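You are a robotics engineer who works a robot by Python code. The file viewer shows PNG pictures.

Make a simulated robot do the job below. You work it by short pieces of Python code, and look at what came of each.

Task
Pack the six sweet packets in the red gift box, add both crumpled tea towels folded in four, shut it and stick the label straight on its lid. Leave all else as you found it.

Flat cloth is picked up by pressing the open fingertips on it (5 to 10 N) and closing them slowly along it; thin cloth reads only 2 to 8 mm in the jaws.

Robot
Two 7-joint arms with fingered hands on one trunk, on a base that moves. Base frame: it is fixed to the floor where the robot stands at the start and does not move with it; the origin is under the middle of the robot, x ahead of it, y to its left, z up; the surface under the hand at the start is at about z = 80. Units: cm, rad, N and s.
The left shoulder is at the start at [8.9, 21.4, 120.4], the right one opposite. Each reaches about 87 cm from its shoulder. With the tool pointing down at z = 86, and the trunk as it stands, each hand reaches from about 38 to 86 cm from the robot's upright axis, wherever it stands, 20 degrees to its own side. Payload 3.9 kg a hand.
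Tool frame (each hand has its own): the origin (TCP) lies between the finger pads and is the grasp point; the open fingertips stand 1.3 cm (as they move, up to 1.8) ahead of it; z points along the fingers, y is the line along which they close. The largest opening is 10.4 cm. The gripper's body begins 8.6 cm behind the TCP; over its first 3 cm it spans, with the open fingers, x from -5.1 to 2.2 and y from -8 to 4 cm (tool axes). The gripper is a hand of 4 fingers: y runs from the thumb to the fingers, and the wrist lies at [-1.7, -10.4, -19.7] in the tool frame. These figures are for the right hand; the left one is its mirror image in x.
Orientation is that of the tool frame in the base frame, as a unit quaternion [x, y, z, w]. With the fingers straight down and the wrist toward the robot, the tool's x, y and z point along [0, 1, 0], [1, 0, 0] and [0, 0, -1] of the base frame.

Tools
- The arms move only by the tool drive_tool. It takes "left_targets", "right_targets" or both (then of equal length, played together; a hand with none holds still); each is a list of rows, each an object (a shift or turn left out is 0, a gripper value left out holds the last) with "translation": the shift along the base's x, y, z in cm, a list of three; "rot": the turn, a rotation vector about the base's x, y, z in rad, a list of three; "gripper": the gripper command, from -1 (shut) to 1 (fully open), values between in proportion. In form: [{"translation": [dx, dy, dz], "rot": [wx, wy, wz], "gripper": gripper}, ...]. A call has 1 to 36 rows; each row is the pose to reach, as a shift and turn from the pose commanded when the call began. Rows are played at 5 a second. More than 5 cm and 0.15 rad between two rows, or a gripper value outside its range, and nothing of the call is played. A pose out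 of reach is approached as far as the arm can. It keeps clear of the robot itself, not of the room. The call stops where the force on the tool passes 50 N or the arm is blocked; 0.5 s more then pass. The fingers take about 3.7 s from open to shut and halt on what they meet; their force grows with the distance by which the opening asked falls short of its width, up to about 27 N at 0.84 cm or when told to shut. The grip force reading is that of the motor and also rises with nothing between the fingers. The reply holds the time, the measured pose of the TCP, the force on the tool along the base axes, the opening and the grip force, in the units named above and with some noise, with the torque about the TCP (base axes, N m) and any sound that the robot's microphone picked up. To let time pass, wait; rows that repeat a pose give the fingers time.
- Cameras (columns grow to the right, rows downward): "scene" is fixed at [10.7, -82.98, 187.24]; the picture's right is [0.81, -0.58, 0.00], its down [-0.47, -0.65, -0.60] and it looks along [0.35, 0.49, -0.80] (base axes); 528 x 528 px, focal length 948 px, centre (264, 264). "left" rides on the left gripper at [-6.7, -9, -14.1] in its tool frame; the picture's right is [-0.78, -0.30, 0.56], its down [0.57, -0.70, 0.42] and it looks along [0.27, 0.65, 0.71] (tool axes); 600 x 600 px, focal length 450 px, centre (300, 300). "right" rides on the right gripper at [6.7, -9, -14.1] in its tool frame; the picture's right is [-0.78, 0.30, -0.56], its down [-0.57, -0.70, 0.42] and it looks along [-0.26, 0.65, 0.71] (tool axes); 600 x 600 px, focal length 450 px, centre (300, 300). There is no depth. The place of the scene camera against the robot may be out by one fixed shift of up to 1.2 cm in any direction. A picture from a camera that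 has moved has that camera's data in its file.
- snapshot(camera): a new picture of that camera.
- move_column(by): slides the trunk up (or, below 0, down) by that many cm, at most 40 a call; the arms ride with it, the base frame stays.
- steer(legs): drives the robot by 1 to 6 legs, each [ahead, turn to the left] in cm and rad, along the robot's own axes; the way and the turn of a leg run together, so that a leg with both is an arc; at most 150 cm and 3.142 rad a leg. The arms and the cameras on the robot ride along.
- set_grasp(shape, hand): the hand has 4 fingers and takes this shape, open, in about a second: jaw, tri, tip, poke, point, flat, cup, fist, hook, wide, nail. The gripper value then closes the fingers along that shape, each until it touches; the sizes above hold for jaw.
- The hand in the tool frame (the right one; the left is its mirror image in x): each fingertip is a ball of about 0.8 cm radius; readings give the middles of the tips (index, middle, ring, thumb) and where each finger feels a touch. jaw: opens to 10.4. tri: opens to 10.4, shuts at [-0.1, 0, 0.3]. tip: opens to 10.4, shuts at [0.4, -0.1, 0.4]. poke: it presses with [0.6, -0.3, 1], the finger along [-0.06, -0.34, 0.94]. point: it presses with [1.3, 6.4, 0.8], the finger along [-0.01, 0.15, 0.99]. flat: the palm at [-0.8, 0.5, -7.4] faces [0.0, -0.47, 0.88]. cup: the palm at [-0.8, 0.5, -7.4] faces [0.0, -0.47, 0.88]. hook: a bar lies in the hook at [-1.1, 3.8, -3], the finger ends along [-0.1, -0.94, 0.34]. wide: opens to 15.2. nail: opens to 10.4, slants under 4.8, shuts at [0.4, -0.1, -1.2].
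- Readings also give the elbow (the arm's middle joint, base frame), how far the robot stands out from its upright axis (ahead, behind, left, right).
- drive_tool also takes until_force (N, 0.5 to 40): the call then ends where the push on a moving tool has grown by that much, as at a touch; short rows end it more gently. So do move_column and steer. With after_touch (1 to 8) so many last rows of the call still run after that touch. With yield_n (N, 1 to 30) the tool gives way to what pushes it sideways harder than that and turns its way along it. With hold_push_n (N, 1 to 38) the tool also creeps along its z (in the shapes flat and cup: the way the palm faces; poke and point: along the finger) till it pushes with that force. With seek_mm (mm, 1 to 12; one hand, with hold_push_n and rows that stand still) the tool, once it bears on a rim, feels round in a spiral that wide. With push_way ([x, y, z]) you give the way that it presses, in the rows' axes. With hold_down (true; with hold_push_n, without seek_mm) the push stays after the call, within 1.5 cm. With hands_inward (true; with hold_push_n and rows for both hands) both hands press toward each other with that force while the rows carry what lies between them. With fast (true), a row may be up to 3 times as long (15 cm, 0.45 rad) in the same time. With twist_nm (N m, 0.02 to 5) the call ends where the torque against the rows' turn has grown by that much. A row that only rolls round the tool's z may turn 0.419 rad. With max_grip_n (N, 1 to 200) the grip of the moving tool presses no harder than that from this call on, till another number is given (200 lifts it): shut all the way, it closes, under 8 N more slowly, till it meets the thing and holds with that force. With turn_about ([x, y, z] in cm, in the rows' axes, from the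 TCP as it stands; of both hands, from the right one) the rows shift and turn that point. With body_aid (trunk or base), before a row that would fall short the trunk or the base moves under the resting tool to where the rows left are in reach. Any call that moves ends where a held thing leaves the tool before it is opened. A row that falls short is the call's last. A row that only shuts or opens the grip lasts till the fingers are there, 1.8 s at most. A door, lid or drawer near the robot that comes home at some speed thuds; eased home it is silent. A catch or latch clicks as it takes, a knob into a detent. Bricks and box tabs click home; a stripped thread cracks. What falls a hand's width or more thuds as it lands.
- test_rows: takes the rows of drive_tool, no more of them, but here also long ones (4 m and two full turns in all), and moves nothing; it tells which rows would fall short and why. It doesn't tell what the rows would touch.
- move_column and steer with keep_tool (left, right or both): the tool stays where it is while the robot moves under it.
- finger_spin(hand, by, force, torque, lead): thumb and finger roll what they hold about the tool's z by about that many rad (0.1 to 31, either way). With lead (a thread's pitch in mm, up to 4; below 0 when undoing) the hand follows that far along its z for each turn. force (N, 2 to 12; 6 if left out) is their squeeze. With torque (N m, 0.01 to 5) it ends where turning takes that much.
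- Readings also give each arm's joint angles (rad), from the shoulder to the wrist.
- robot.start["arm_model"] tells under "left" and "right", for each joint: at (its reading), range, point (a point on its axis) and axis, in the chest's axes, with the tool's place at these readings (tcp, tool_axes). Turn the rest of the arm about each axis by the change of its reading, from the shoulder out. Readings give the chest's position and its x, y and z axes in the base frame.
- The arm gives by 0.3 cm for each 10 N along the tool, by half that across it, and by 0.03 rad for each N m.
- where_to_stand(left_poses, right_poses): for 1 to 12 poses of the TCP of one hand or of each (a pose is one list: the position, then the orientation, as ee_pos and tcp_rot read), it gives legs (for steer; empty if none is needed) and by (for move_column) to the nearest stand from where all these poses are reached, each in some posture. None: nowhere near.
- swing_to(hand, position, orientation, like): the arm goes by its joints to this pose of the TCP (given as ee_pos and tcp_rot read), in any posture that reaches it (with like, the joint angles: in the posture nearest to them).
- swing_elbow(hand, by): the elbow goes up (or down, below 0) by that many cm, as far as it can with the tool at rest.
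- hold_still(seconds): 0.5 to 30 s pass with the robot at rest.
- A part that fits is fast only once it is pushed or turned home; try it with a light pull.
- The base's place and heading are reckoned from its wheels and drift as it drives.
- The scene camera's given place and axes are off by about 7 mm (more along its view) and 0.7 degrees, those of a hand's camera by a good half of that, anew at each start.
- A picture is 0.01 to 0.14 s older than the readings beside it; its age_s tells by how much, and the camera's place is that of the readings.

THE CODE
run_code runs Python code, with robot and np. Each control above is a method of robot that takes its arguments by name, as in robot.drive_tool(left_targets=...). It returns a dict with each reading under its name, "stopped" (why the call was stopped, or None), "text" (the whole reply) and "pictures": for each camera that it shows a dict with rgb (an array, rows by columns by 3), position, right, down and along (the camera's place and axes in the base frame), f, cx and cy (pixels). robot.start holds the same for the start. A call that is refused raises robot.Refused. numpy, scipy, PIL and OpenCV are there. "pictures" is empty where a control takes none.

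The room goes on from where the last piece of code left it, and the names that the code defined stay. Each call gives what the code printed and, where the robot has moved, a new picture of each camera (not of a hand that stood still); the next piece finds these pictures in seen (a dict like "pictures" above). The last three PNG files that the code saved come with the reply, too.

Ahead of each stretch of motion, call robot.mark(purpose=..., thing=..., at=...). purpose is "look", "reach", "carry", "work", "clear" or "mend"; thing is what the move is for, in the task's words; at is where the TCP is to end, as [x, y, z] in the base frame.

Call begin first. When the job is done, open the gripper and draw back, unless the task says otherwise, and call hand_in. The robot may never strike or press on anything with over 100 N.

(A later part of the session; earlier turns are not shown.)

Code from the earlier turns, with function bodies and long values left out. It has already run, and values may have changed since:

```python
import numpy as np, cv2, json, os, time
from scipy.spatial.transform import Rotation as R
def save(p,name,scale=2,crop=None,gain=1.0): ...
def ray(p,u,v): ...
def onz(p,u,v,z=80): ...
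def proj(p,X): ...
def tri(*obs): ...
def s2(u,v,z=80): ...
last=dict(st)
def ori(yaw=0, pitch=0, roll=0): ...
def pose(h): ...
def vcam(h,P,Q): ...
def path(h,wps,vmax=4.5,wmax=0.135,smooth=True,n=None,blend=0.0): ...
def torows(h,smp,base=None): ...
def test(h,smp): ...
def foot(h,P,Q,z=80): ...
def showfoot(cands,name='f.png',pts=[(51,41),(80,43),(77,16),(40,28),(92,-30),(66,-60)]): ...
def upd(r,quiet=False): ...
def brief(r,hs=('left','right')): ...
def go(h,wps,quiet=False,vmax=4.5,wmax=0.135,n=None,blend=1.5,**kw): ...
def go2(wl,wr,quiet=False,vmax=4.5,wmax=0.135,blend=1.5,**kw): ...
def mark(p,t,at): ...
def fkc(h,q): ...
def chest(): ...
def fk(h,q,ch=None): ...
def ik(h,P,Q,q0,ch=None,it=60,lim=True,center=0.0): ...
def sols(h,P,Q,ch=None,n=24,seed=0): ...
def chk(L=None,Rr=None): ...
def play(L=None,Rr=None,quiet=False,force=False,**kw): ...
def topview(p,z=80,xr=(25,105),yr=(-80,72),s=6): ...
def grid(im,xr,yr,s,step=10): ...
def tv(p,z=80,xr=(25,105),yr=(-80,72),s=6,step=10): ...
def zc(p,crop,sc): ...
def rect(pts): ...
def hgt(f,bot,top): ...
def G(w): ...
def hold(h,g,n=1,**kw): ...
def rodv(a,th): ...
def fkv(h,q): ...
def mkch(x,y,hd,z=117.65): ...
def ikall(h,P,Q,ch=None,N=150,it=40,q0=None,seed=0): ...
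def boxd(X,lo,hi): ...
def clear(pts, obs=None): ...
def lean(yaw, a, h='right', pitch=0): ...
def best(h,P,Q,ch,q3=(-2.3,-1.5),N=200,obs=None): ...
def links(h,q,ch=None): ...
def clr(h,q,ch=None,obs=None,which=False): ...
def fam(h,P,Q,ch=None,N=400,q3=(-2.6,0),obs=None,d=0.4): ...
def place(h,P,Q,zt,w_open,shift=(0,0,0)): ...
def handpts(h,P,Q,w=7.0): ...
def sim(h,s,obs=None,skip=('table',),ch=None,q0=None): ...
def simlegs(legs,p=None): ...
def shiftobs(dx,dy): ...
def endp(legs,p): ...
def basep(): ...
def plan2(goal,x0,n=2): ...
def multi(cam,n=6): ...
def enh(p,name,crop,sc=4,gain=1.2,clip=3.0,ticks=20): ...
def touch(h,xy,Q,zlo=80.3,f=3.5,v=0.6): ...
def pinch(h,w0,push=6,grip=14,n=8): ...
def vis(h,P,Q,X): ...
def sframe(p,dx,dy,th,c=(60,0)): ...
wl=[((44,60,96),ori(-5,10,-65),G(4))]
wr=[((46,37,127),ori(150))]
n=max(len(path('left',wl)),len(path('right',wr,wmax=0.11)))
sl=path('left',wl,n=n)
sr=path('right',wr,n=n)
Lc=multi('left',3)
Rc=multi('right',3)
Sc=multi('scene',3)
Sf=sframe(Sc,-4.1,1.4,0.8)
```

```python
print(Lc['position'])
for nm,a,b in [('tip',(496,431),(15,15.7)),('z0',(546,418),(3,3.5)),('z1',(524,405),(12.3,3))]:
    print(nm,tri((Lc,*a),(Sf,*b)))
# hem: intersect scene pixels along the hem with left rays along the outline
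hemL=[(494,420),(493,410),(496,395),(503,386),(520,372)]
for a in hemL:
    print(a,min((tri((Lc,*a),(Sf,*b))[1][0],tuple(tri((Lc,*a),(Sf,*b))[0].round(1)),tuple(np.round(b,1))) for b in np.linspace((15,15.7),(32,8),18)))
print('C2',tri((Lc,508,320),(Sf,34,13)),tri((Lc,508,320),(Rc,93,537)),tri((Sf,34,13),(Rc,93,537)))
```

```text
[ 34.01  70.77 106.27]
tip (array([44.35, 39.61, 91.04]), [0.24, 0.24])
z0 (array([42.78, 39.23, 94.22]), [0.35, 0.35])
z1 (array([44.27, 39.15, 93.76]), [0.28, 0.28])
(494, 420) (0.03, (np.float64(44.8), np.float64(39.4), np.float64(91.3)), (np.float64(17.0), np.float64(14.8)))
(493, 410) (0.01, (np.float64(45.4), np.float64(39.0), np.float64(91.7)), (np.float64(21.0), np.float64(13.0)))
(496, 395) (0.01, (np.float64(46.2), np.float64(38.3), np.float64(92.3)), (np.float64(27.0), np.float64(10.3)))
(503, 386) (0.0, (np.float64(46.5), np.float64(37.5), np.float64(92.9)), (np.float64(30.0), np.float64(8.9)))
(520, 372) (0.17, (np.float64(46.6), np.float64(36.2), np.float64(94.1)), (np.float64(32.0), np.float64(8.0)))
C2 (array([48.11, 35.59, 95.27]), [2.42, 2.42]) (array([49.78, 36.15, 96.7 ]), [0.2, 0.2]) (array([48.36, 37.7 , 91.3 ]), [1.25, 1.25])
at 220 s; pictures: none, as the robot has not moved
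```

```python
Ql=ori(33,0,-78);zt=Ql.apply([0,0,1]);Pt=np.array([46.0,39.6,93.7]);print(zt)
wl=[(Pt-7*zt,Ql,G(4))];wr=[((46,37,127),ori(115))]
n=max(len(path('left',wl)),len(path('right',wr,wmax=0.09)))
sl=path('left',wl,n=n);sr=path('right',wr,n=n);sim('left',sl);sim('right',sr)
r=play(sl,sr);print(last['left_joint angles'],last['right_joint angles'])
time.sleep(1.2)
Lc=multi('left',3);Sc=multi('scene',3);Sf=sframe(Sc,-4.1,1.4,0.8)
enh(Lc,'l.png',(260,160,600,560),3,gain=1.5);enh(Sc,'s.png',(0,0,100,70),10,gain=1.5,ticks=10)
```

```text
[ 0.53 -0.82 -0.21]
sim: n=8 ikfail=0 arm 12.5 (table4 row 7) hand 22.9 (holder row 7) qend=[-0.55 -0.23 -0.69  2.2  -0.15 -0.46  1.12]
sim: n=8 ikfail=0 arm 35.7 (wall3 row 0) hand 40.8 (wall row 0) qend=[ 2.24  1.1  -1.72  1.33  2.83 -1.61 -1.19]
t=223.2 stopped=None
  L p=[42.29, 45.34, 95.21] F=[0.4, -0.4, -0.3] w=3.74 gf=0.0
  R p=[46.08, 36.85, 126.98] F=[-0.6, 0.4, 0.0] w=0.0 gf=19.9
  extra: {"left joints allow a turn about the tool's z of": [6.283, 0.0], "right joints allow a turn about the tool's z of": [4.014, -0.524]}
[0.693, 0.976, -1.199, 2.367, 2.707, 1.086, -0.201] [2.035, 1.126, -1.396, 1.358, 2.669, -1.665, -1.072]
at 224 s; pictures: scene, right, left, l.png, s.png
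```

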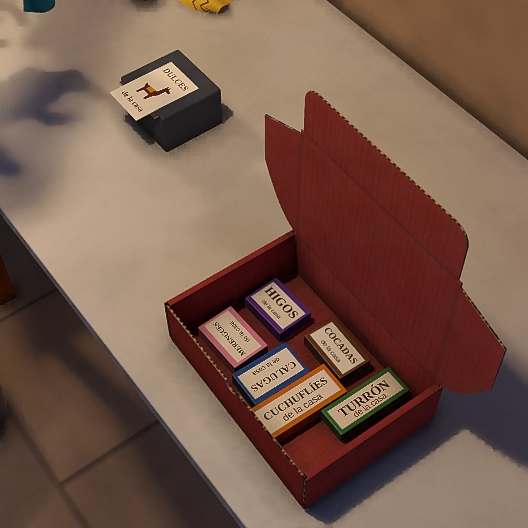

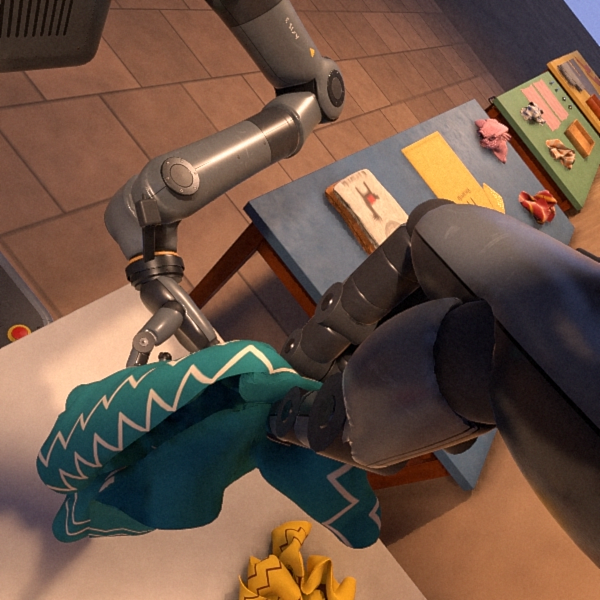

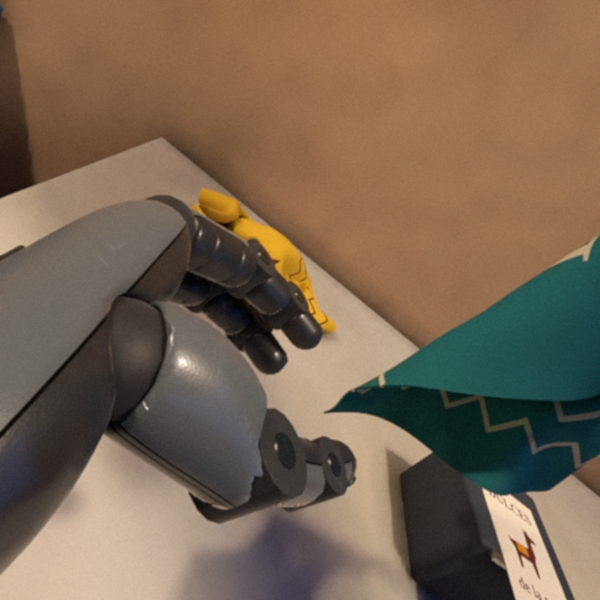

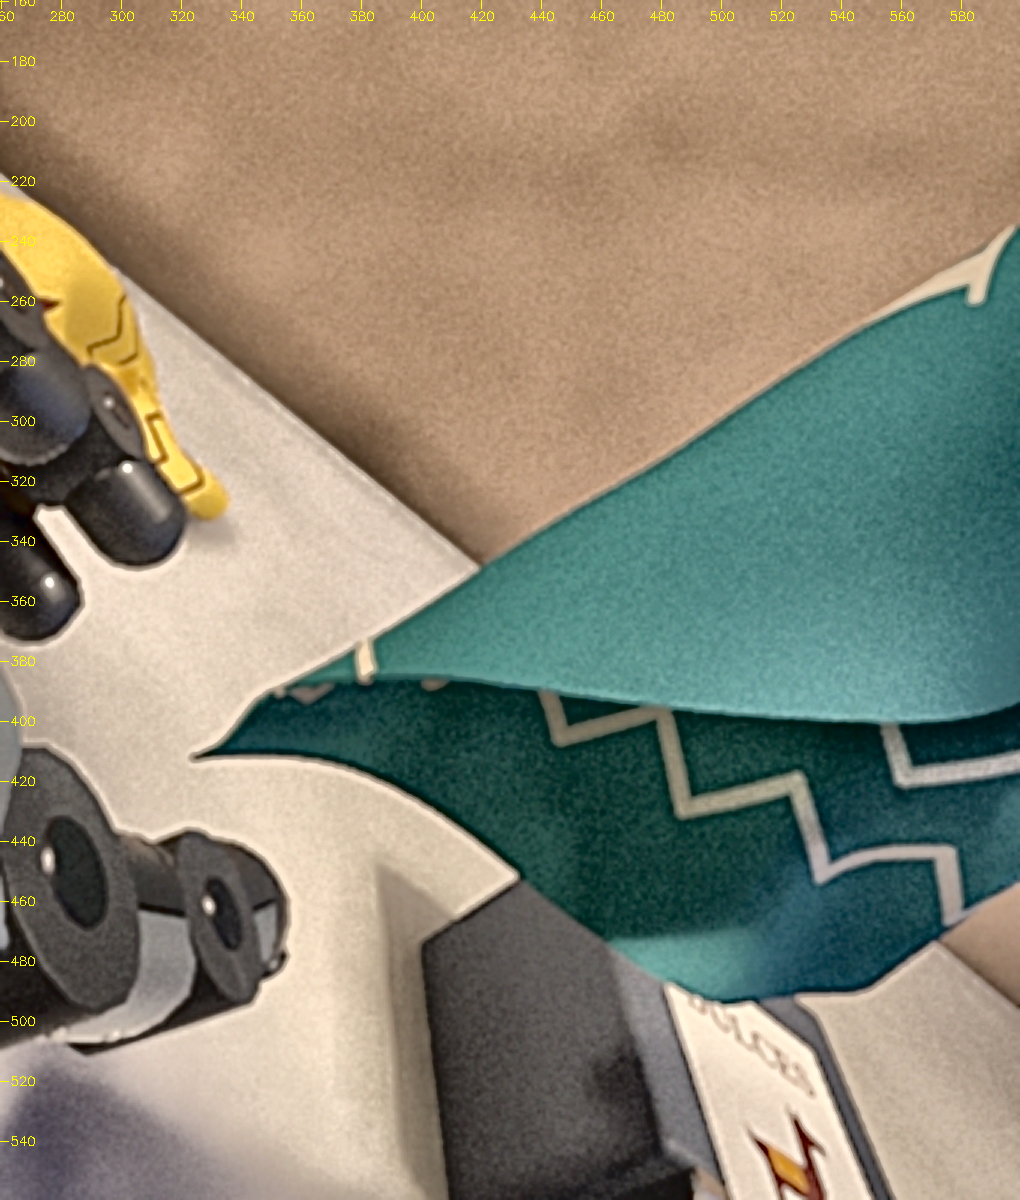

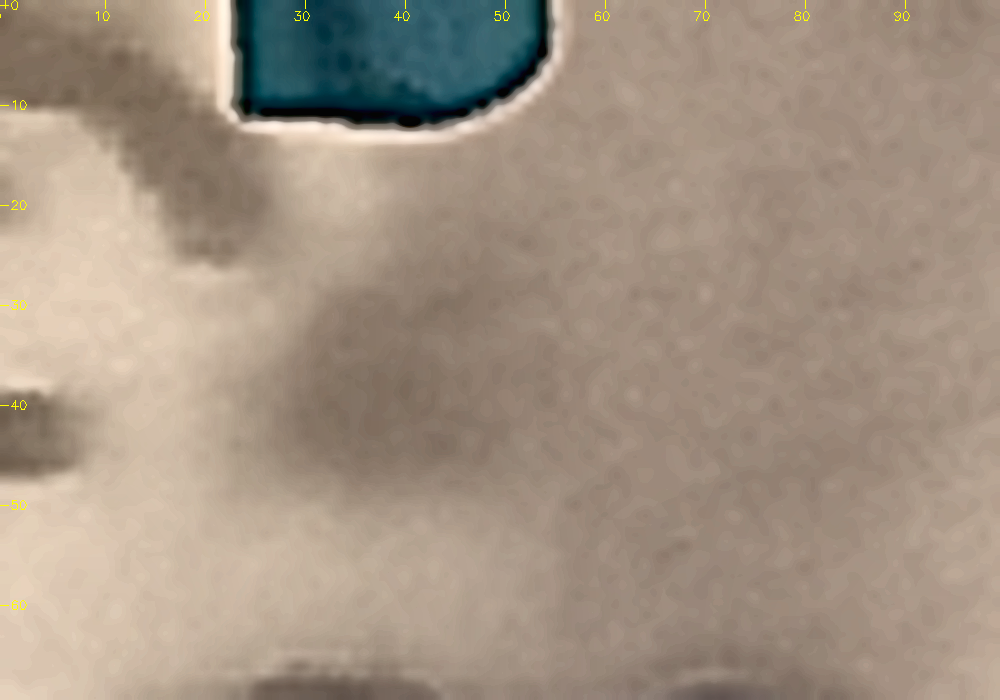

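```python
X,e=tri((Lc,323,412),(Sf,23.2,11));P,Q=pose('left');print(X,e,'tool',Q.inv().apply(X-P),Lc['position'])
# long edge: points at known cloth distances from the tip (outer zigzag 2.5, inner 4.3 cm)
def onsphere(p,uv,C,rad):
    o,d=ray(p,*uv);b=d@(C-o);c=rad**2-(np.linalg.norm(C-o)**2-b*b)
    return [o+d*(b+s*np.sqrt(max(c,0))) for s in (-1,1)]
for uv,rad in [((351,390),2.4),((381,385),4.2)]:
    print(uv,[(x,Q.inv().apply(x-P)) for x in onsphere(Lc,uv,X,rad)])
for b in [(30,11.2),(36,11.7),(43,11.7),(50,9.5)]:
    print(b,min((tri((Lc,*a),(Sf,*b))[1][0],tuple(Q.inv().apply(tri((Lc,*a),(Sf,*b))[0]-P).round(1))) for a in np.r_[np.linspace((323,412),(370,415),20),np.linspace((370,415),(400,429),15),np.linspace((400,429),(480,488),30)]))
```

```text
[46.92 41.12 90.98] [0.79, 0.79] tool [2.88 1.56 6.81] [ 27.92  50.72 104.62]
(351, 390) [(array([48.15, 40.99, 93.29]), array([0.47, 2.53, 7.1 ])), (array([48.15, 40.99, 93.29]), array([0.47, 2.53, 7.1 ]))]
(381, 385) [(array([47.19, 40.6 , 95.14]), array([-1.31,  1.53,  6.52])), (array([49.17, 39.56, 94.17]), array([-0.76,  2.62,  8.63]))]
(30, 11.2) (0.01, (np.float64(-2.2), np.float64(-3.4), np.float64(10.7)))
(36, 11.7) (0.0, (np.float64(-1.7), np.float64(-2.6), np.float64(11.3)))
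(43, 11.7) (0.01, (np.float64(-1.1), np.float64(-1.5), np.float64(11.8)))
(50, 9.5) (0.01, (np.float64(-0.1), np.float64(0.5), np.float64(12.0)))
at 224 s; pictures: none, as the robot has not moved
```

```python
X=onz(Lc,323,412,91.0);print(X,Q.inv().apply(X-P),proj(Sf,X))
Pg=P+Q.apply([0.1,1.1,7.9])
r=go('left',[(P+Q.apply([0.1,1.1,3]),Q,G(5)),(Pg,Q,G(5))],vmax=2.0,blend=0.5)
Ld=robot.snapshot(camera='left')['pictures']['left']
enh(Ld,'l.png',(200,200,520,520),3,gain=1.5)
```

```text
[48.22 41.01 91.  ] [2.7  2.59 7.59] [32.24  3.42]
t=225.5 stopped=None
  L p=[47.41, 39.48, 93.47] F=[0.2, -0.4, -0.3] w=4.8 gf=0.1
  extra: {"left joints allow a turn about the tool's z of": [6.283, 0.0]}
at 226 s; pictures: scene, left, l.png
```

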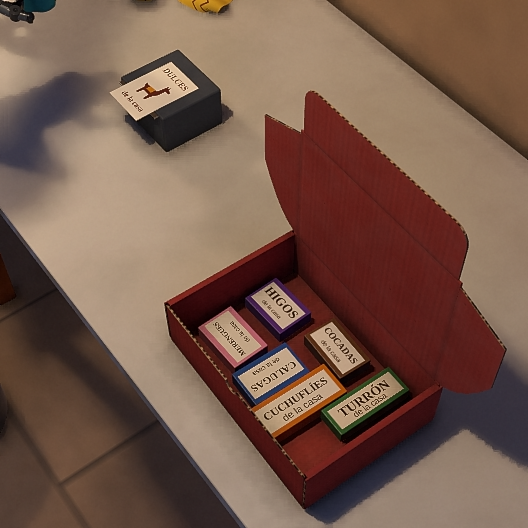

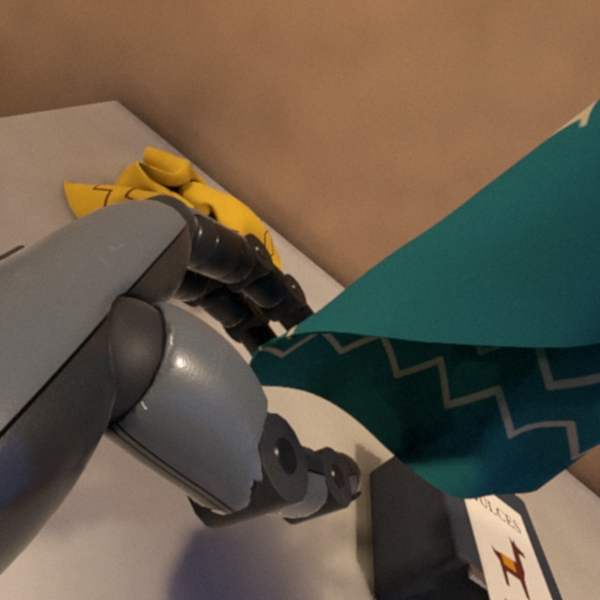

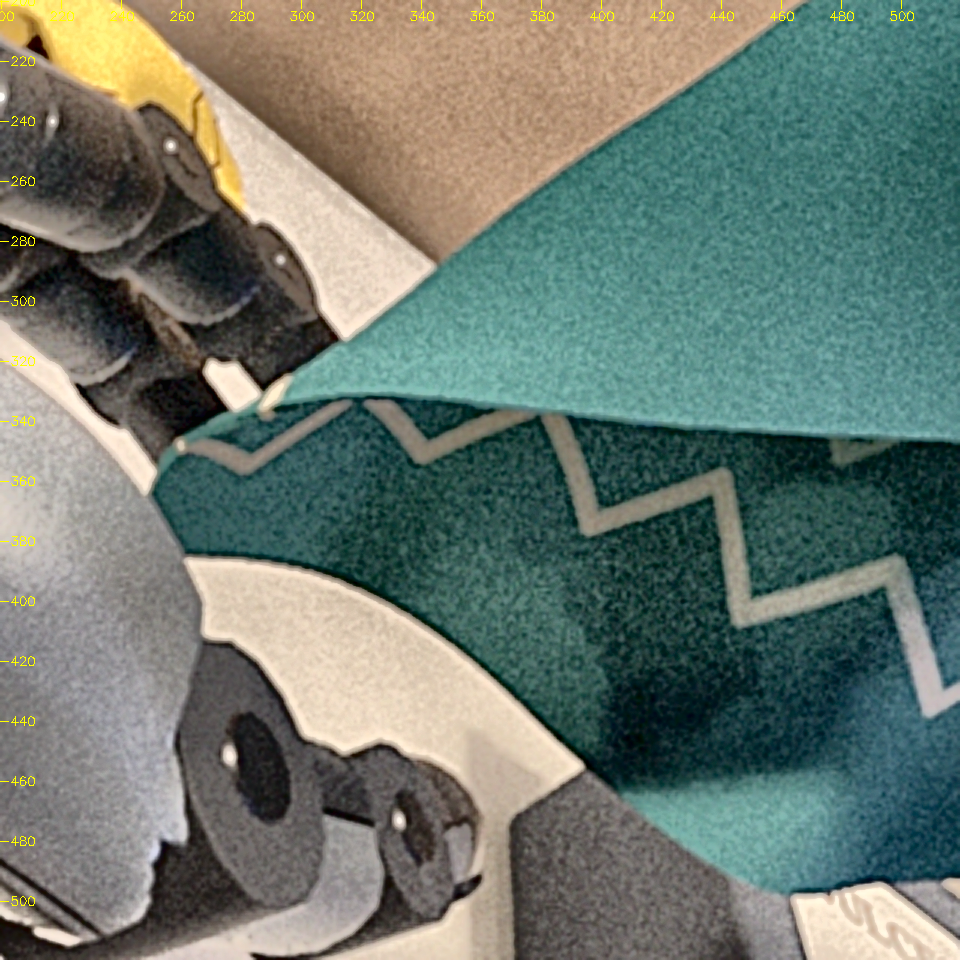

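```python
P,Q=pose('left')
for nm,a,b in [('in end',(381,385),(289,336)),('out end',(351,390),(259,348)),('v1',(364,392),(282,355)),('v3',(404,388),(341,353)),('v5',(446,407),(397,376))]:
    X,e=tri((Lc,*a),(Ld,*b));print(nm,X,e,Q.inv().apply(X-P))
```

```text
in end [44.91 41.83 96.34] [0.06, 0.06] [-2.11 -0.8  -3.86]
out end [46.31 41.91 94.41] [0.08, 0.08] [-0.37  0.41 -2.77]
v1 [47.24 40.9  94.24] [0.05, 0.05] [-0.49  0.63 -1.42]
v3 [48.58 38.89 95.24] [0.03, 0.03] [-1.97  0.67  0.74]
v5 [47.91 36.89 96.3 ] [0.07, 0.07] [-3.28 -0.97  1.8 ]
at 226 s; pictures: none, as the robot has not moved
```

```python
Pg=P+Q.apply([-0.6,0.5,-1.0])
r=play(L=[((P+Pg)/2,Q,G(4.4)),(Pg,Q,G(3.6))]+[(Pg,Q,-1.0)]*2,max_grip_n=20)
if last['left_gripper_force']<12: r=hold('left',-1,1)
print(last['left_fingertips'])
Ld=robot.snapshot(camera='left')['pictures']['left']
enh(Ld,'l.png',(200,200,520,520),3,gain=1.5)
```

```text
t=229.2 stopped=None
  L p=[47.34, 40.45, 94.22] F=[0.4, -0.7, -0.1] w=0.0 gf=20.2
  extra: {'left_mean force': [0.2, -0.59, -0.16], 'right_mean force': [-0.42, 0.39, -0.19], "left joints allow a turn about the tool's z of": [6.283, 0.0]}
[[-0.7, 0.3, 0.46], [1.13, -0.12, 0.33], [2.96, -0.68, -6.18], [-0.03, -0.85, 0.32]]
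at 229 s; pictures: scene, left, l.png
```

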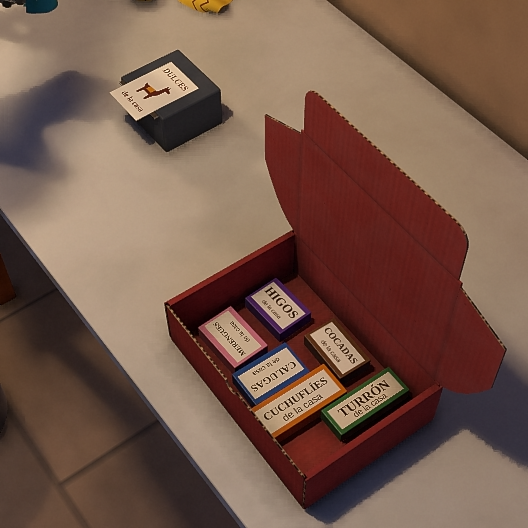

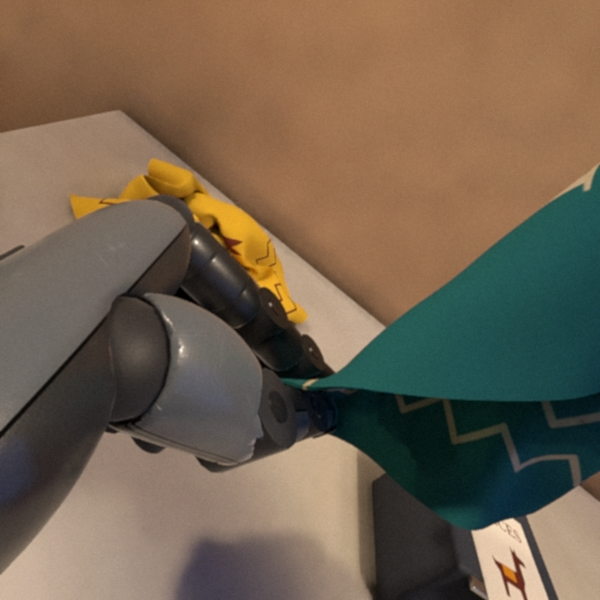

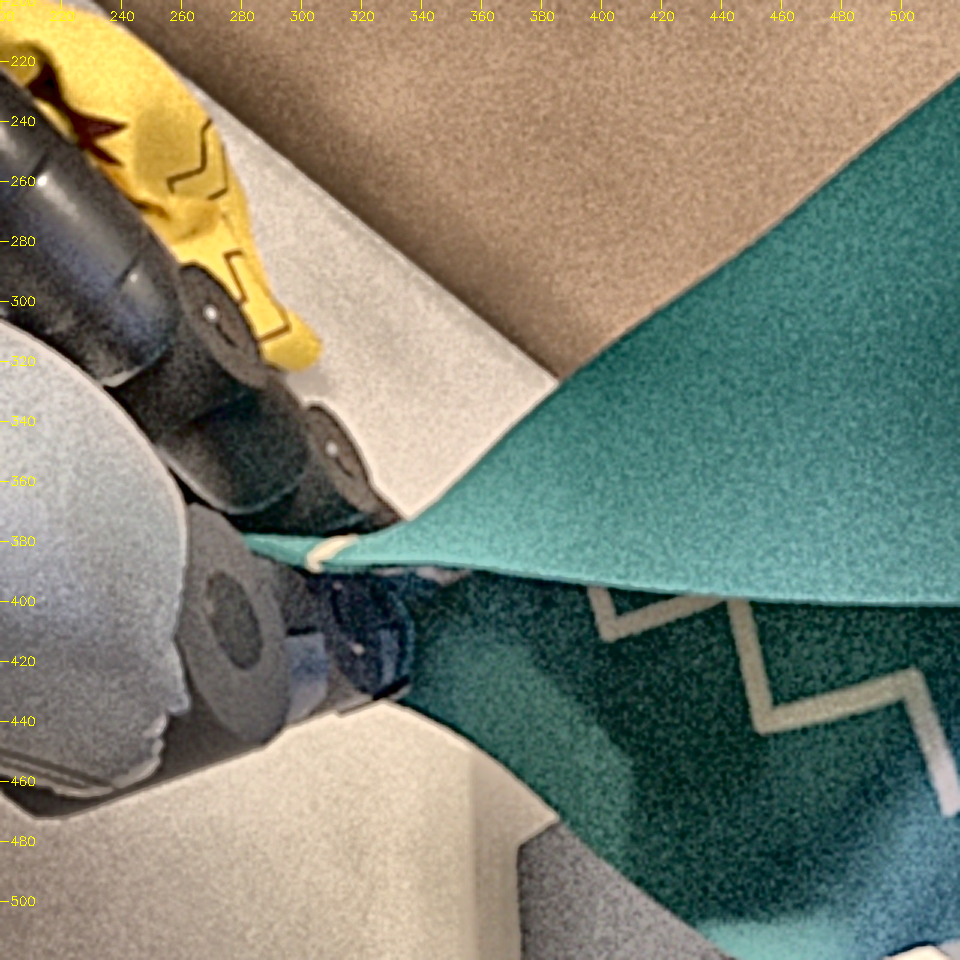

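```python
mark('work','teal tea towel',(46,50,124))
wl=[((46,52,106),ori(10,0,-45)),((46,50,124),ori(0,0,-10))];wr=[((46,27,116),ori(80)),((45,27,101),ori(45,0,15))]
n=max(len(path('left',wl,vmax=3)),len(path('right',wr,vmax=3)))
sl=path('left',wl,n=n,blend=2);sr=path('right',wr,n=n,blend=2);sim('left',sl);sim('right',sr)
print(chk(sl,sr)[1],[round(np.linalg.norm(a[0]-b[0]),1) for a,b in zip(sl,sr)])
```

```text
sim: n=13 ikfail=13 arm 11.6 (table4 row 0) hand 18.7 (holder row 0) qend=[ 0.77  0.76 -1.19  2.13  2.75  1.05 -0.25]
sim: n=13 ikfail=0 arm 24.6 (holder4 row 12) hand 13.3 (holder row 12) qend=[ 1.81  1.71 -1.85  2.17  2.15 -0.68 -0.13]
left hand would fall short: row 2, 3, 4, 5, 6, 7, 8, 9, 10, 11, 12, 13 (row 2: joint 5 at its end (1 is at the shoulder); short by 2.6 cm and 0.105 rad; another posture of the arm reaches the last pose; with body_aid the robot looks for a place from which the rows are in reach)
left fingertips at the last pose, as now bent (base frame): [[46.3, 49.3, 123.7], [45.9, 51.0, 123.5], [45.5, 54.1, 129.7], [45.2, 50.0, 123.7]]
right fingertips at the last pose, as now bent (base frame): [[44.8, 28.0, 100.7], [45.8, 26.5, 100.2], [47.9, 23.5, 106.5], [44.3, 26.5, 100.6]] [np.float64(31.2), np.float64(28.4), np.float64(26.4), np.float64(25.2), np.float64(24.5), np.float64(24.1), np.float64(23.9), np.float64(24.0), np.float64(24.5), np.float64(25.7), np.float64(27.9), np.float64(30.9), np.float64(32.5)]
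at 230 s; pictures: scene
```

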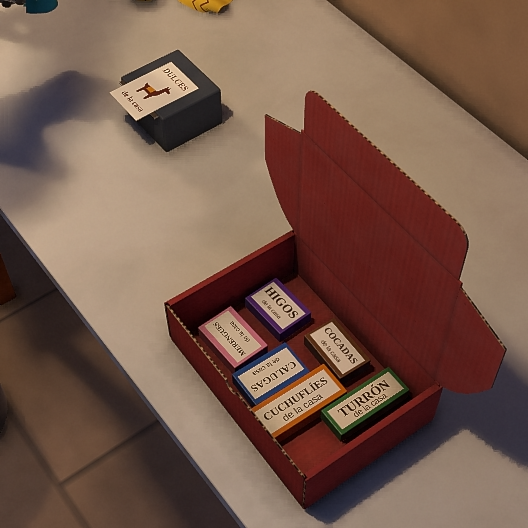

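```python
def jointpath(h,q1,posfun,n,g,sched=None):
    q0=np.array(last[h+'_joint angles']);out=[];qs=[]
    for i in range(1,n+1):
        t=i/n;q=q0+(np.array(q1)-q0)*(t if sched is None else np.array(sched(t)))
        for k in range(20):
            p,M,pts,ax=fk(h,q);e=posfun(t)-p
            if np.linalg.norm(e)<0.01: break
            J=np.cross(ax[:4],p-pts[:4]).T;q[:4]+=J.T@np.linalg.solve(J@J.T+1.0*np.eye(3),e)
        p,M,pts,ax=fk(h,q);out.append((p,R.from_matrix(M),g));qs.append(q.copy())
    return out,np.array(qs)
def steps(h,s):
    P,Q=pose(h);a=[(P,Q)]+[(x[0],x[1]) for x in s]
    return max(np.linalg.norm(a[i+1][0]-a[i][0]) for i in range(len(s))),max((a[i+1][1]*a[i][1].inv()).magnitude() for i in range(len(s)))
def poly(pts):
    pts=np.array(pts,float);c=np.r_[0,np.cumsum(np.linalg.norm(np.diff(pts,axis=0),axis=1))];c/=c[-1]
    return lambda t:np.array([np.interp(t,c,pts[:,k]) for k in range(3)])
fam('left',(46,50,124),ori(0,0,-10),q3=(-2.2,0.5))
q1,m,pts=ikall('left',(46,50,124),ori(0,0,-10),q0=[1.6,1.1,-1.2,2.2,1.3,-1.6,1.9]);print(q1)
sl,qs=jointpath('left',q1[0],poly([pose('left')[0],(46,52,106),(46,50,124)]),20,-1.0)
print(steps('left',sl))
for x,q in list(zip(sl,qs))[1::2]: print(x[0],x[1].apply([0,0,1]),x[1].apply([0,1,0]),q)
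print(chk(L=sl)[1])
```

```text
[ 2.79  1.05 -2.19  2.05  2.03 -0.83  1.27] m0.18 c42.7 table0 [  9.47  78.41 147.02]
   [ 2.42  1.19 -1.78  2.08  1.78 -1.07  1.37] m0.44 c42.0 table0 [ 14.28  83.17 141.85]
   [ 2.02  1.2  -1.34  2.08  1.62 -1.31  1.41] m0.43 c41.3 table0 [ 18.74  85.27 136.04]
   [ 1.63  1.04 -0.89  2.06  1.42 -1.59  1.39] m0.42 c40.3 table0 [ 23.67  84.87 128.41]
   [ 1.31  0.64 -0.49  2.02  1.06 -1.99  1.26] m0.02 c33.8 table0 [ 28.75  78.38 117.57]
   [ 2.61  1.1  -2.14  1.72 -1.04  0.95 -2.23] m0.36 c42.4 table0 [ 12.64  80.55 144.56]
   [ 2.29  1.17 -1.71  1.7  -1.28  1.15 -2.13] m0.68 c41.8 table0 [ 16.53  83.39 140.04]
   [ 1.93  1.14 -1.24  1.69 -1.51  1.38 -2.09] m0.63 c41.1 table0 [ 20.57  84.64 134.53]
   [ 1.62  0.99 -0.8   1.68 -1.75  1.62 -2.11] m0.39 c40.1 table0 [ 24.59  83.82 128.06]
   [ 1.36  0.66 -0.35  1.69 -2.14  1.95 -2.24] m0.05 c35.2 table0 [ 28.64  78.84 119.31]
[[ 1.74  1.11 -1.01  2.07  1.49 -1.5   1.4 ]]
(np.float64(1.7362260462495205), 0.11616298433831812)
[47.06 42.87 96.69] [ 0.4  -0.91 -0.13] [0.92 0.39 0.07] [ 0.78  0.94 -1.19  2.18  2.62  0.79 -0.08]
[46.78 45.29 99.15] [ 0.24 -0.96 -0.12] [0.96 0.22 0.14] [ 0.81  1.11 -1.18  2.21  2.49  0.54  0.08]
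[ 46.5   47.71 101.62] [ 0.08 -0.98 -0.2 ] [0.98 0.05 0.18] [ 0.87  1.26 -1.15  2.22  2.37  0.28  0.25]
[ 46.22  50.13 104.09] [-0.06 -0.94 -0.33] [ 0.98 -0.12  0.18] [ 0.96  1.38 -1.12  2.22  2.24  0.03  0.41]
[ 46.    51.91 106.78] [-0.16 -0.86 -0.49] [ 0.96 -0.25  0.13] [ 1.07  1.46 -1.1   2.21  2.12 -0.23  0.58]
[ 46.    51.53 110.22] [-0.22 -0.74 -0.64] [ 0.94 -0.34  0.06] [ 1.23  1.44 -1.09  2.18  1.99 -0.48  0.74]
[ 46.    51.15 113.66] [-0.23 -0.59 -0.77] [ 0.94 -0.35 -0.01] [ 1.38  1.39 -1.07  2.16  1.86 -0.74  0.91]
[ 46.    50.77 117.11] [-0.19 -0.44 -0.88] [ 0.95 -0.29 -0.06] [ 1.52  1.32 -1.05  2.13  1.74 -0.99  1.07]
[ 46.    50.38 120.55] [-0.11 -0.3  -0.95] [ 0.98 -0.17 -0.06] [ 1.64  1.22 -1.03  2.1   1.61 -1.24  1.24]
[ 46.  50. 124.] [ 0.   -0.17 -0.98] [1. 0. 0.] [ 1.74  1.11 -1.01  2.07  1.49 -1.5   1.4 ]
every row is in reach
left fingertips at the last pose, as now bent (base frame): [[46.3, 49.3, 123.7], [45.9, 51.0, 123.5], [45.5, 54.1, 129.7], [45.2, 50.0, 123.7]]
at 230 s; pictures: scene
```

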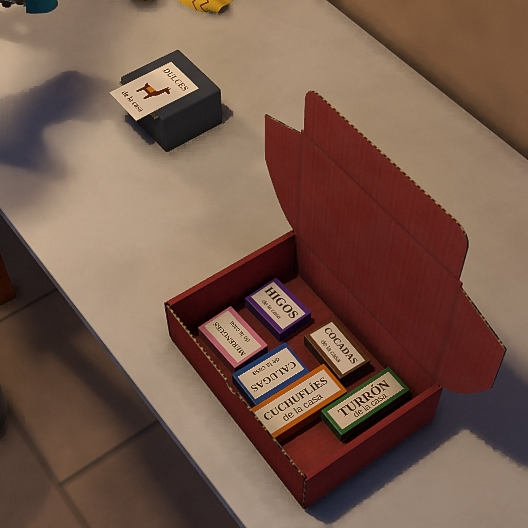

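```python
sl,qs=jointpath('left',q1[0],poly([pose('left')[0],(46,52,106),(46,50,124)]),17,-1.0)
sr=path('right',wr,n=17,blend=2);print(steps('left',sl),max(np.linalg.norm(a[0]-b[0]) for a,b in zip(sl,sr)))
r=play(sl,sr);print(last['left_joint angles'],last['right_joint angles'])
```

```text
(np.float64(2.04463518674053), 0.1361688586298852) 32.54241106867982
t=233.5 stopped=None
  L p=[45.95, 49.85, 124.05] F=[0.3, -1.5, -2.0] w=0.0 gf=20.0
  R p=[44.95, 26.91, 101.08] F=[-0.7, 1.4, 2.0] w=0.0 gf=20.3
  extra: {"left joints allow a turn about the tool's z of": [2.793, -2.094], "right joints allow a turn about the tool's z of": [3.316, -3.142]}
[2.318, 1.204, -1.665, 2.08, 1.731, -1.14, 1.396] [1.749, 1.71, -1.78, 2.168, 2.15, -0.691, -0.126]
at 234 s; pictures: scene, right, left
```

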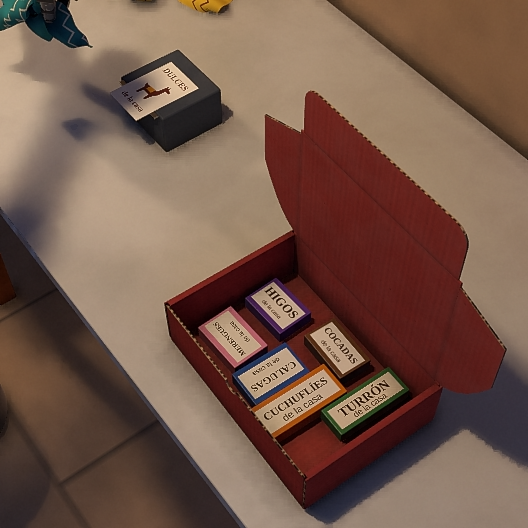

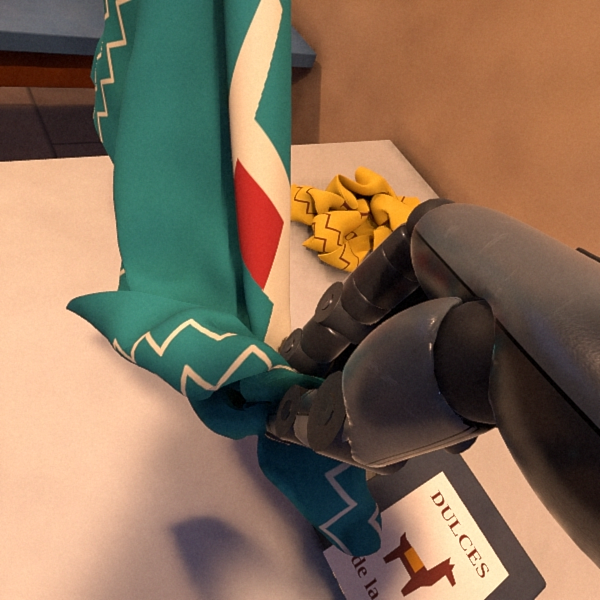

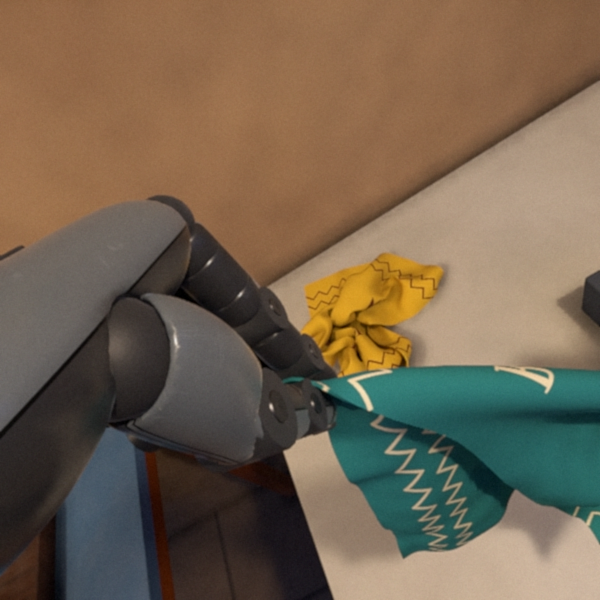

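```python
mark('clear','teal tea towel',(39,24,99))
P,Q=pose('right')
r=play(Rr=[(P+[0,2,-0.5],Q,-1),(P+[0,5,-1.5],Q,-0.9),(P+[0,8,-2.5],Q,-0.7),(P+[0,10,-3],Q,-0.4),(P+[0,10,-3],Q,G(4))])
Qv=ori(20,25,50)
s=path('right',[(P+[-1,6,-0.5],ori(42,3,20),G(4)),((39,23,99),Qv,G(4))],blend=1);sim('right',s)
r=play(Rr=s);print(last['right_joint angles'])
time.sleep(1.5)
Lc=multi('left',3);Rc=multi('right',3)
enh(Lc,'l.png',(260,330,600,600),3.5,gain=1.5);enh(Rc,'r.png',(0,0,300,460),2.8,gain=1.5)
```

```text
t=235.8 stopped=None
  R p=[44.97, 37.02, 98.04] F=[-0.5, 0.3, 0.3] w=3.81 gf=0.2
  extra: {"right joints allow a turn about the tool's z of": [0.0, 0.0]}
sim: n=8 ikfail=4 arm 21.0 (holder4 row 3) hand 13.0 (holder row 7) qend=[ 1.59  1.85 -1.76  2.24  2.61 -0.44 -0.46]
t=240.2 stopped=None
  R p=[38.98, 22.99, 98.93] F=[-1.0, 0.6, 0.5] w=3.84 gf=0.0
  extra: {"right joints allow a turn about the tool's z of": [3.316, -2.967]}
[-0.391, 0.878, 0.387, 2.213, 2.065, -0.934, -0.218]
at 240 s; pictures: scene, right, l.png, r.png
```

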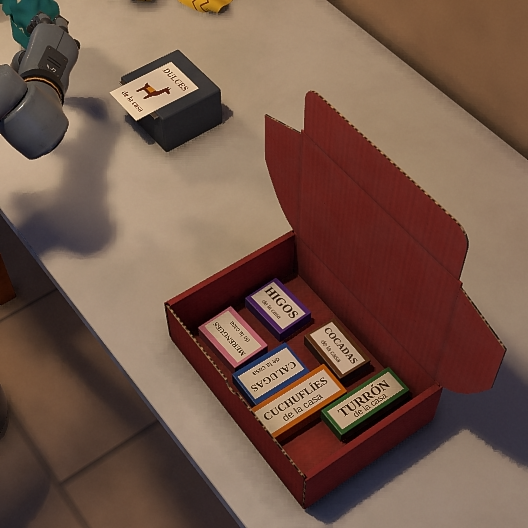

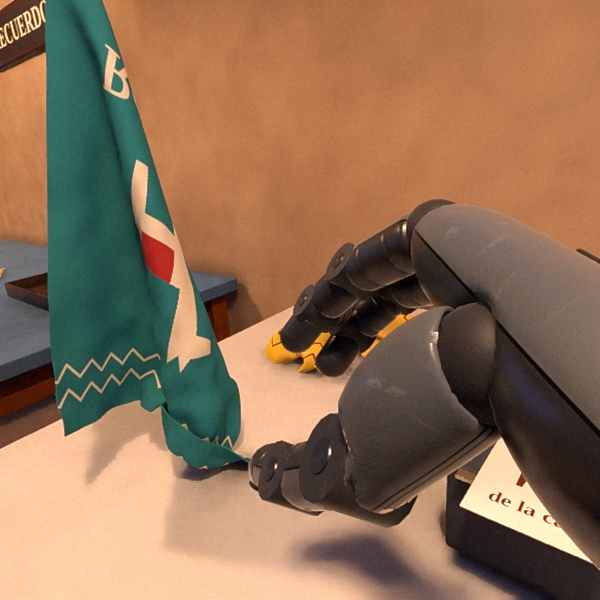

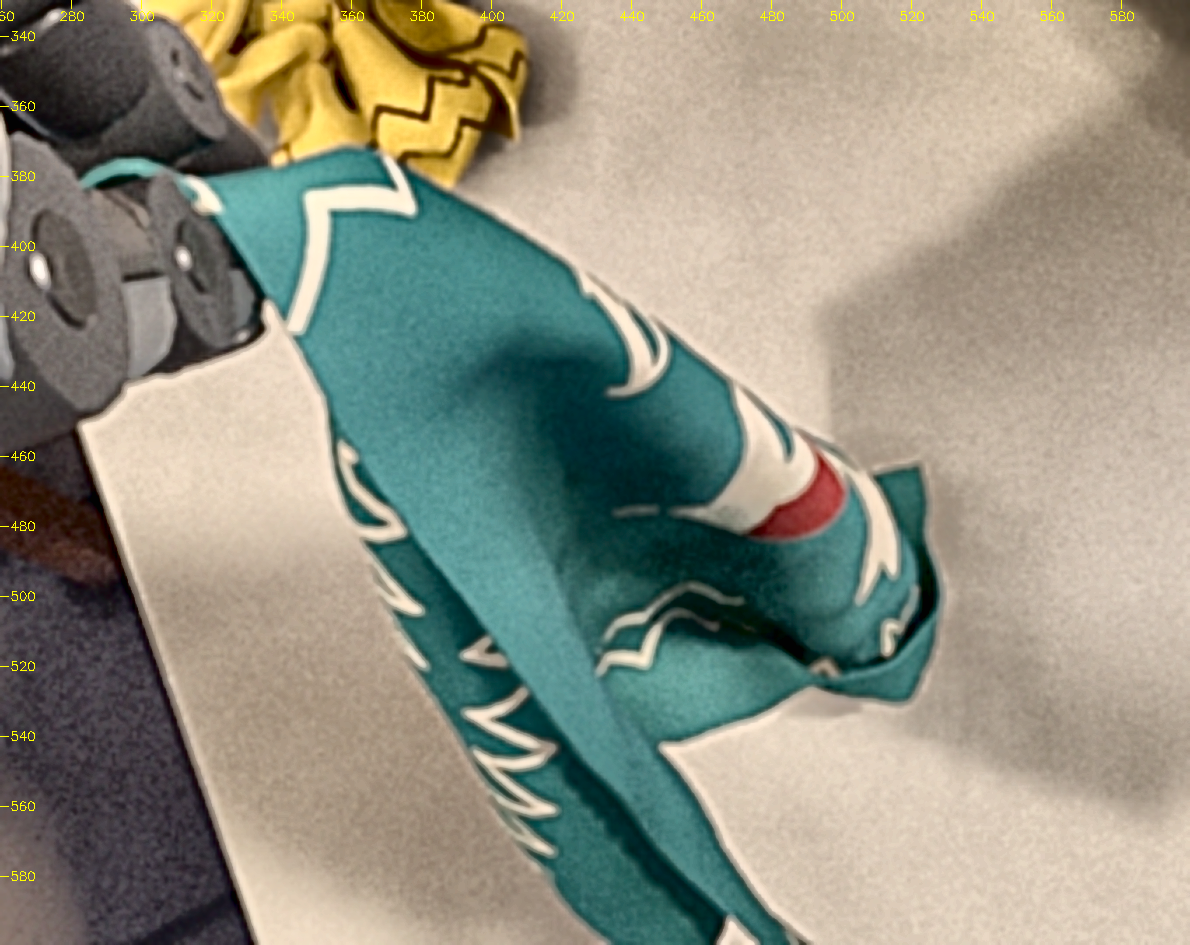

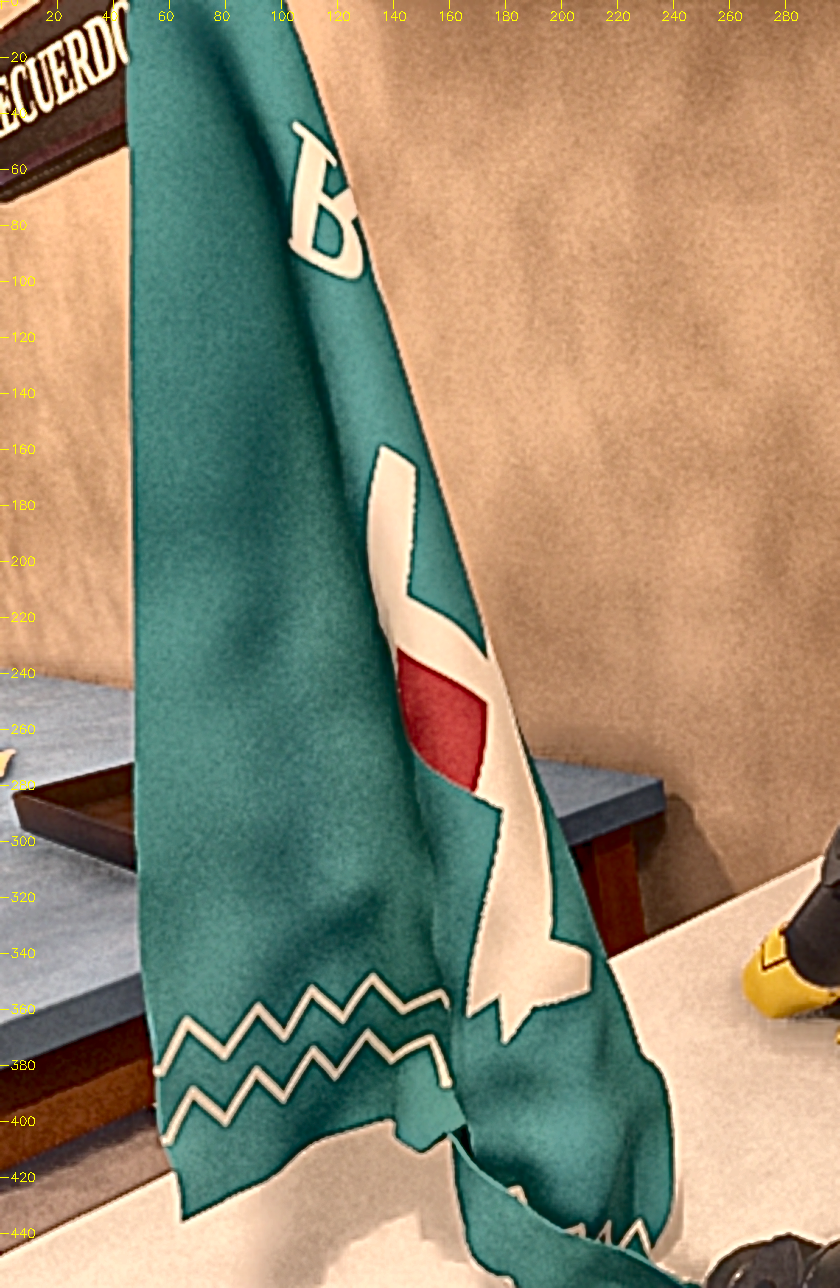

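```python
print(Rc['position'])
o,d=ray(Rc,65,435)
for t in (38,41,44,47): X=o+d*t;print(t,X,np.linalg.norm(X-pose('left')[0]),proj(Lc,X))
for nm,a,b in [('kink',(448,543),(140,400)),('z',(432,521),(159,388)),('D',(523,463),(250,462)),('B',(490,600),(65,435))]:
    print(nm,tri((Lc,*a),(Rc,*b)))
enh(Lc,'l.png',(380,480,560,600),6,gain=1.5)
```

```text
[ 27.71  12.07 107.96]
38 [36.02 44.36 89.74] 36.161407903964026 [572.33 618.07]
41 [36.67 46.91 88.3 ] 37.057573089746285 [537.74 620.65]
44 [37.33 49.46 86.86] 38.16909777564705 [506.38 622.98]
47 [37.98 52.01 85.42] 39.47779536286089 [477.8  625.11]
kink (array([44.9 , 51.15, 85.7 ]), [0.06, 0.06])
z (array([47.33, 51.66, 85.68]), [0.08, 0.08])
D (array([49.29, 40.19, 80.76]), [0.36, 0.36])
B (array([38.41, 50.09, 86.41]), [0.89, 0.89])
at 240 s; pictures: l.png
```

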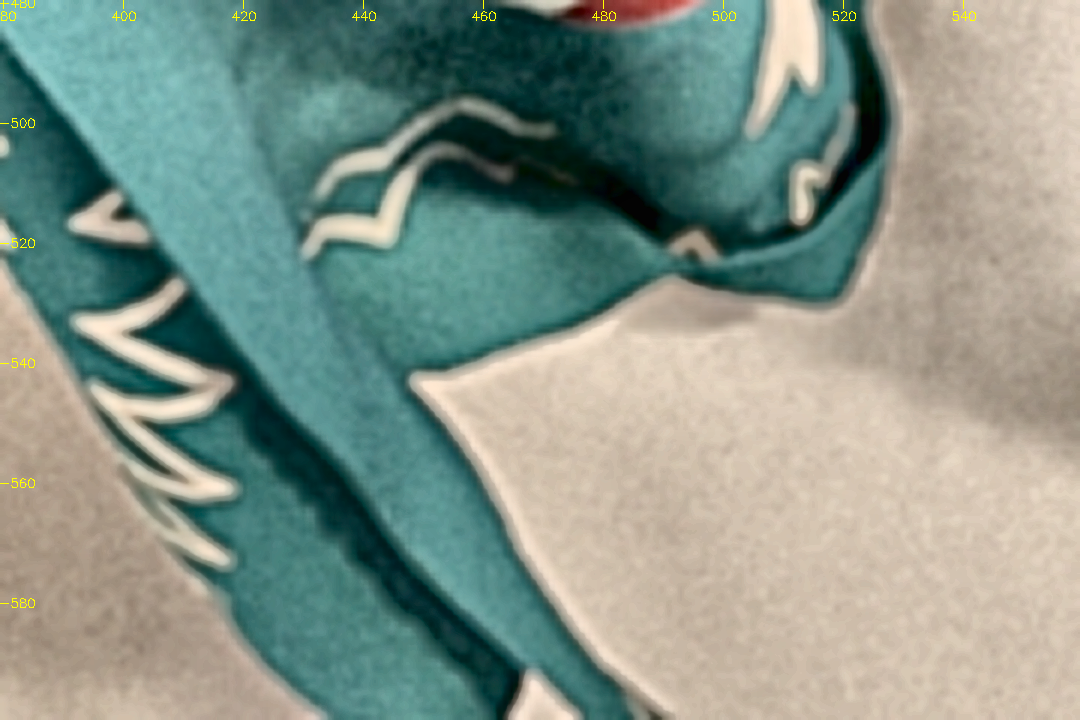

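```python
mark('reach','teal tea towel corner',(45.2,37.6,96))
Qr=ori(-33,0,76);zt=Qr.apply([0,0,1]);Pt=np.array([45.2,37.6,96.1])
wl=[((50,42,131),ori(42,0,-10))];wr=[(Pt-9*zt,Qr,G(4.5))]
n=max(len(path('left',wl,wmax=0.09)),len(path('right',wr)))
sl=path('left',wl,n=n);sr=path('right',wr,n=n);sim('left',sl);sim('right',sr)
print(chk(sl,sr)[1]);fam('right',Pt,Qr,q3=(-2.4,1.5))
```

```text
sim: n=10 ikfail=0 arm 41.8 (table0 row 0) hand 41.5 (wall row 9) qend=[ 2.49  0.61 -1.71  1.44  1.87 -1.6   1.93]
sim: n=10 ikfail=5 arm 16.9 (table4 row 4) hand 9.4 (holder row 9) qend=[-0.63  1.01  0.18  2.47  1.6  -0.24  0.46]
every row is in reach
left fingertips at the last pose, as now bent (base frame): [[50.7, 41.6, 130.7], [49.1, 42.6, 130.6], [46.9, 44.7, 136.8], [49.6, 41.4, 130.7]]
right fingertips at the last pose, as now bent (base frame): [[43.2, 29.3, 99.1], [42.9, 28.9, 97.1], [36.7, 25.7, 96.7], [38.2, 32.1, 98.2]]
   [ 1.51  1.27 -2.38  2.23 -0.79 -1.18 -2.38] m0.19 c11.3 table3 [ 23.26   2.69 123.45]
   [ 0.91  1.39 -1.73  2.24 -0.85 -0.99 -2.65] m0.27 c10.2 table3 [ 17.29  -1.67 116.21]
   [ 0.53  1.35 -1.32  2.24 -0.86 -0.88 -2.81] m0.20 c9.7 table3 [ 13.58  -2.6  111.74]
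   [-0.05  1.01 -0.72  2.22 -0.8  -0.62  2.98] m0.02 c9.0 table3 [  4.24   0.25 100.8 ]
   [-0.23  0.71 -0.56  2.23 -0.64 -0.51  2.54] m0.28 c9.6 table3 [-1.08  5.84 95.16]
   [-0.33  0.43 -0.48  2.27 -0.39 -0.48  2.04] m0.25 c11.5 table3 [-4.72 12.54 91.9 ]
   [-0.39  0.21 -0.43  2.31 -0.15 -0.51  1.61] m0.21 c13.6 table2 [-6.75 18.73 90.62]
   [-0.44 -0.04 -0.38  2.35  0.07 -0.59  1.19] m0.17 c14.0 table4 [-7.88 25.91 90.65]
   [-0.5  -0.36 -0.32  2.38  0.25 -0.73  0.76] m0.05 c14.0 table4 [-7.6  34.55 92.72]
   [ 1.73  1.15 -2.26  2.44  2.74  1.29  0.57] m0.07 c14.0 table4 [ 25.82   6.56 127.63]
   [ 1.29  1.37 -1.8   2.46  2.7   1.11  0.3 ] m0.05 c14.0 table4 [ 20.84   0.51 121.57]
   [ 0.87  1.42 -1.36  2.47  2.73  1.    0.11] m0.05 c14.0 table4 [ 17.12  -1.82 117.09]
   [ 0.44  1.36 -0.9   2.45  2.79  0.87 -0.1 ] m0.06 c14.0 table4 [ 12.92  -2.91 111.99]
   [-0.29  0.56 -0.14  2.29 -2.84  0.49 -1.5 ] m0.02 c14.0 table4 [-2.85  8.4  93.66]
   [-0.37  0.24 -0.07  2.23 -2.54  0.49 -2.08] m0.29 c12.0 table2 [-6.   16.74 90.83]
   [-0.43 -0.09 -0.02  2.19 -2.36  0.6  -2.56] m0.31 c10.3 table2 [-7.44 26.3  90.54]
at 240 s; pictures: scene
```

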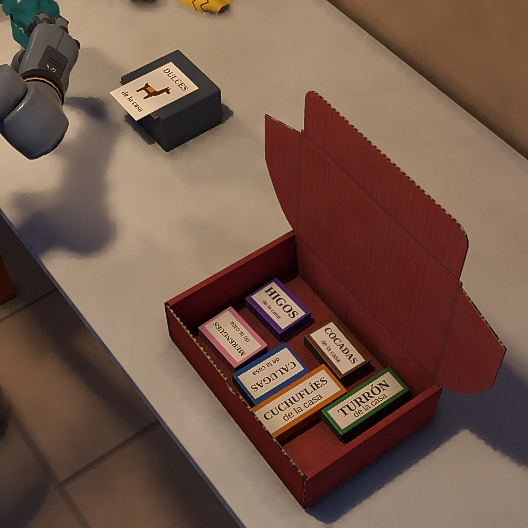

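```python
Qr=ori(-25,0,76);zt=Qr.apply([0,0,1]);Pt=np.array([51.8,39.0,96.1])
mark('reach','teal tea towel corner',Pt)
wl=[((56,44,131),ori(50,0,-10))];wr=[(Pt-9*zt,Qr,G(4.5))]
n=max(len(path('left',wl,wmax=0.09)),len(path('right',wr)))
sl=path('left',wl,n=n);sr=path('right',wr,n=n);sim('left',sl);sim('right',sr)
r=play(sl,sr);print(last['left_joint angles'],last['right_joint angles'])
time.sleep(1.8)
Lc=multi('left',2);Rc=multi('right',2)
enh(Lc,'l.png',(300,360,600,600),3.5,gain=1.5);enh(Rc,'r.png',(0,200,360,560),3,gain=1.5)
```

```text
sim: n=11 ikfail=0 arm 41.8 (table0 row 0) hand 35.7 (wall row 10) qend=[ 2.4   0.47 -1.76  1.13  1.83 -1.65  1.87]
sim: n=11 ikfail=0 arm 15.0 (holder4 row 10) hand 7.7 (holder row 10) qend=[-0.27  0.42 -0.14  2.33  0.55 -0.6   1.28]
t=243.0 stopped=None
  L p=[55.96, 43.99, 131.03] F=[0.2, -0.4, -0.5] w=0.0 gf=20.6
  R p=[48.17, 31.1, 98.3] F=[-1.4, 0.3, 0.2] w=4.26 gf=0.0
  extra: {"left joints allow a turn about the tool's z of": [2.618, -0.349], "right joints allow a turn about the tool's z of": [1.92, -6.283]}
[2.402, 0.469, -1.752, 1.141, 1.82, -1.653, 1.876] [-0.269, 0.417, -0.133, 2.332, 0.565, -0.599, 1.272]
at 246 s; pictures: scene, right, left, l.png, r.png
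```

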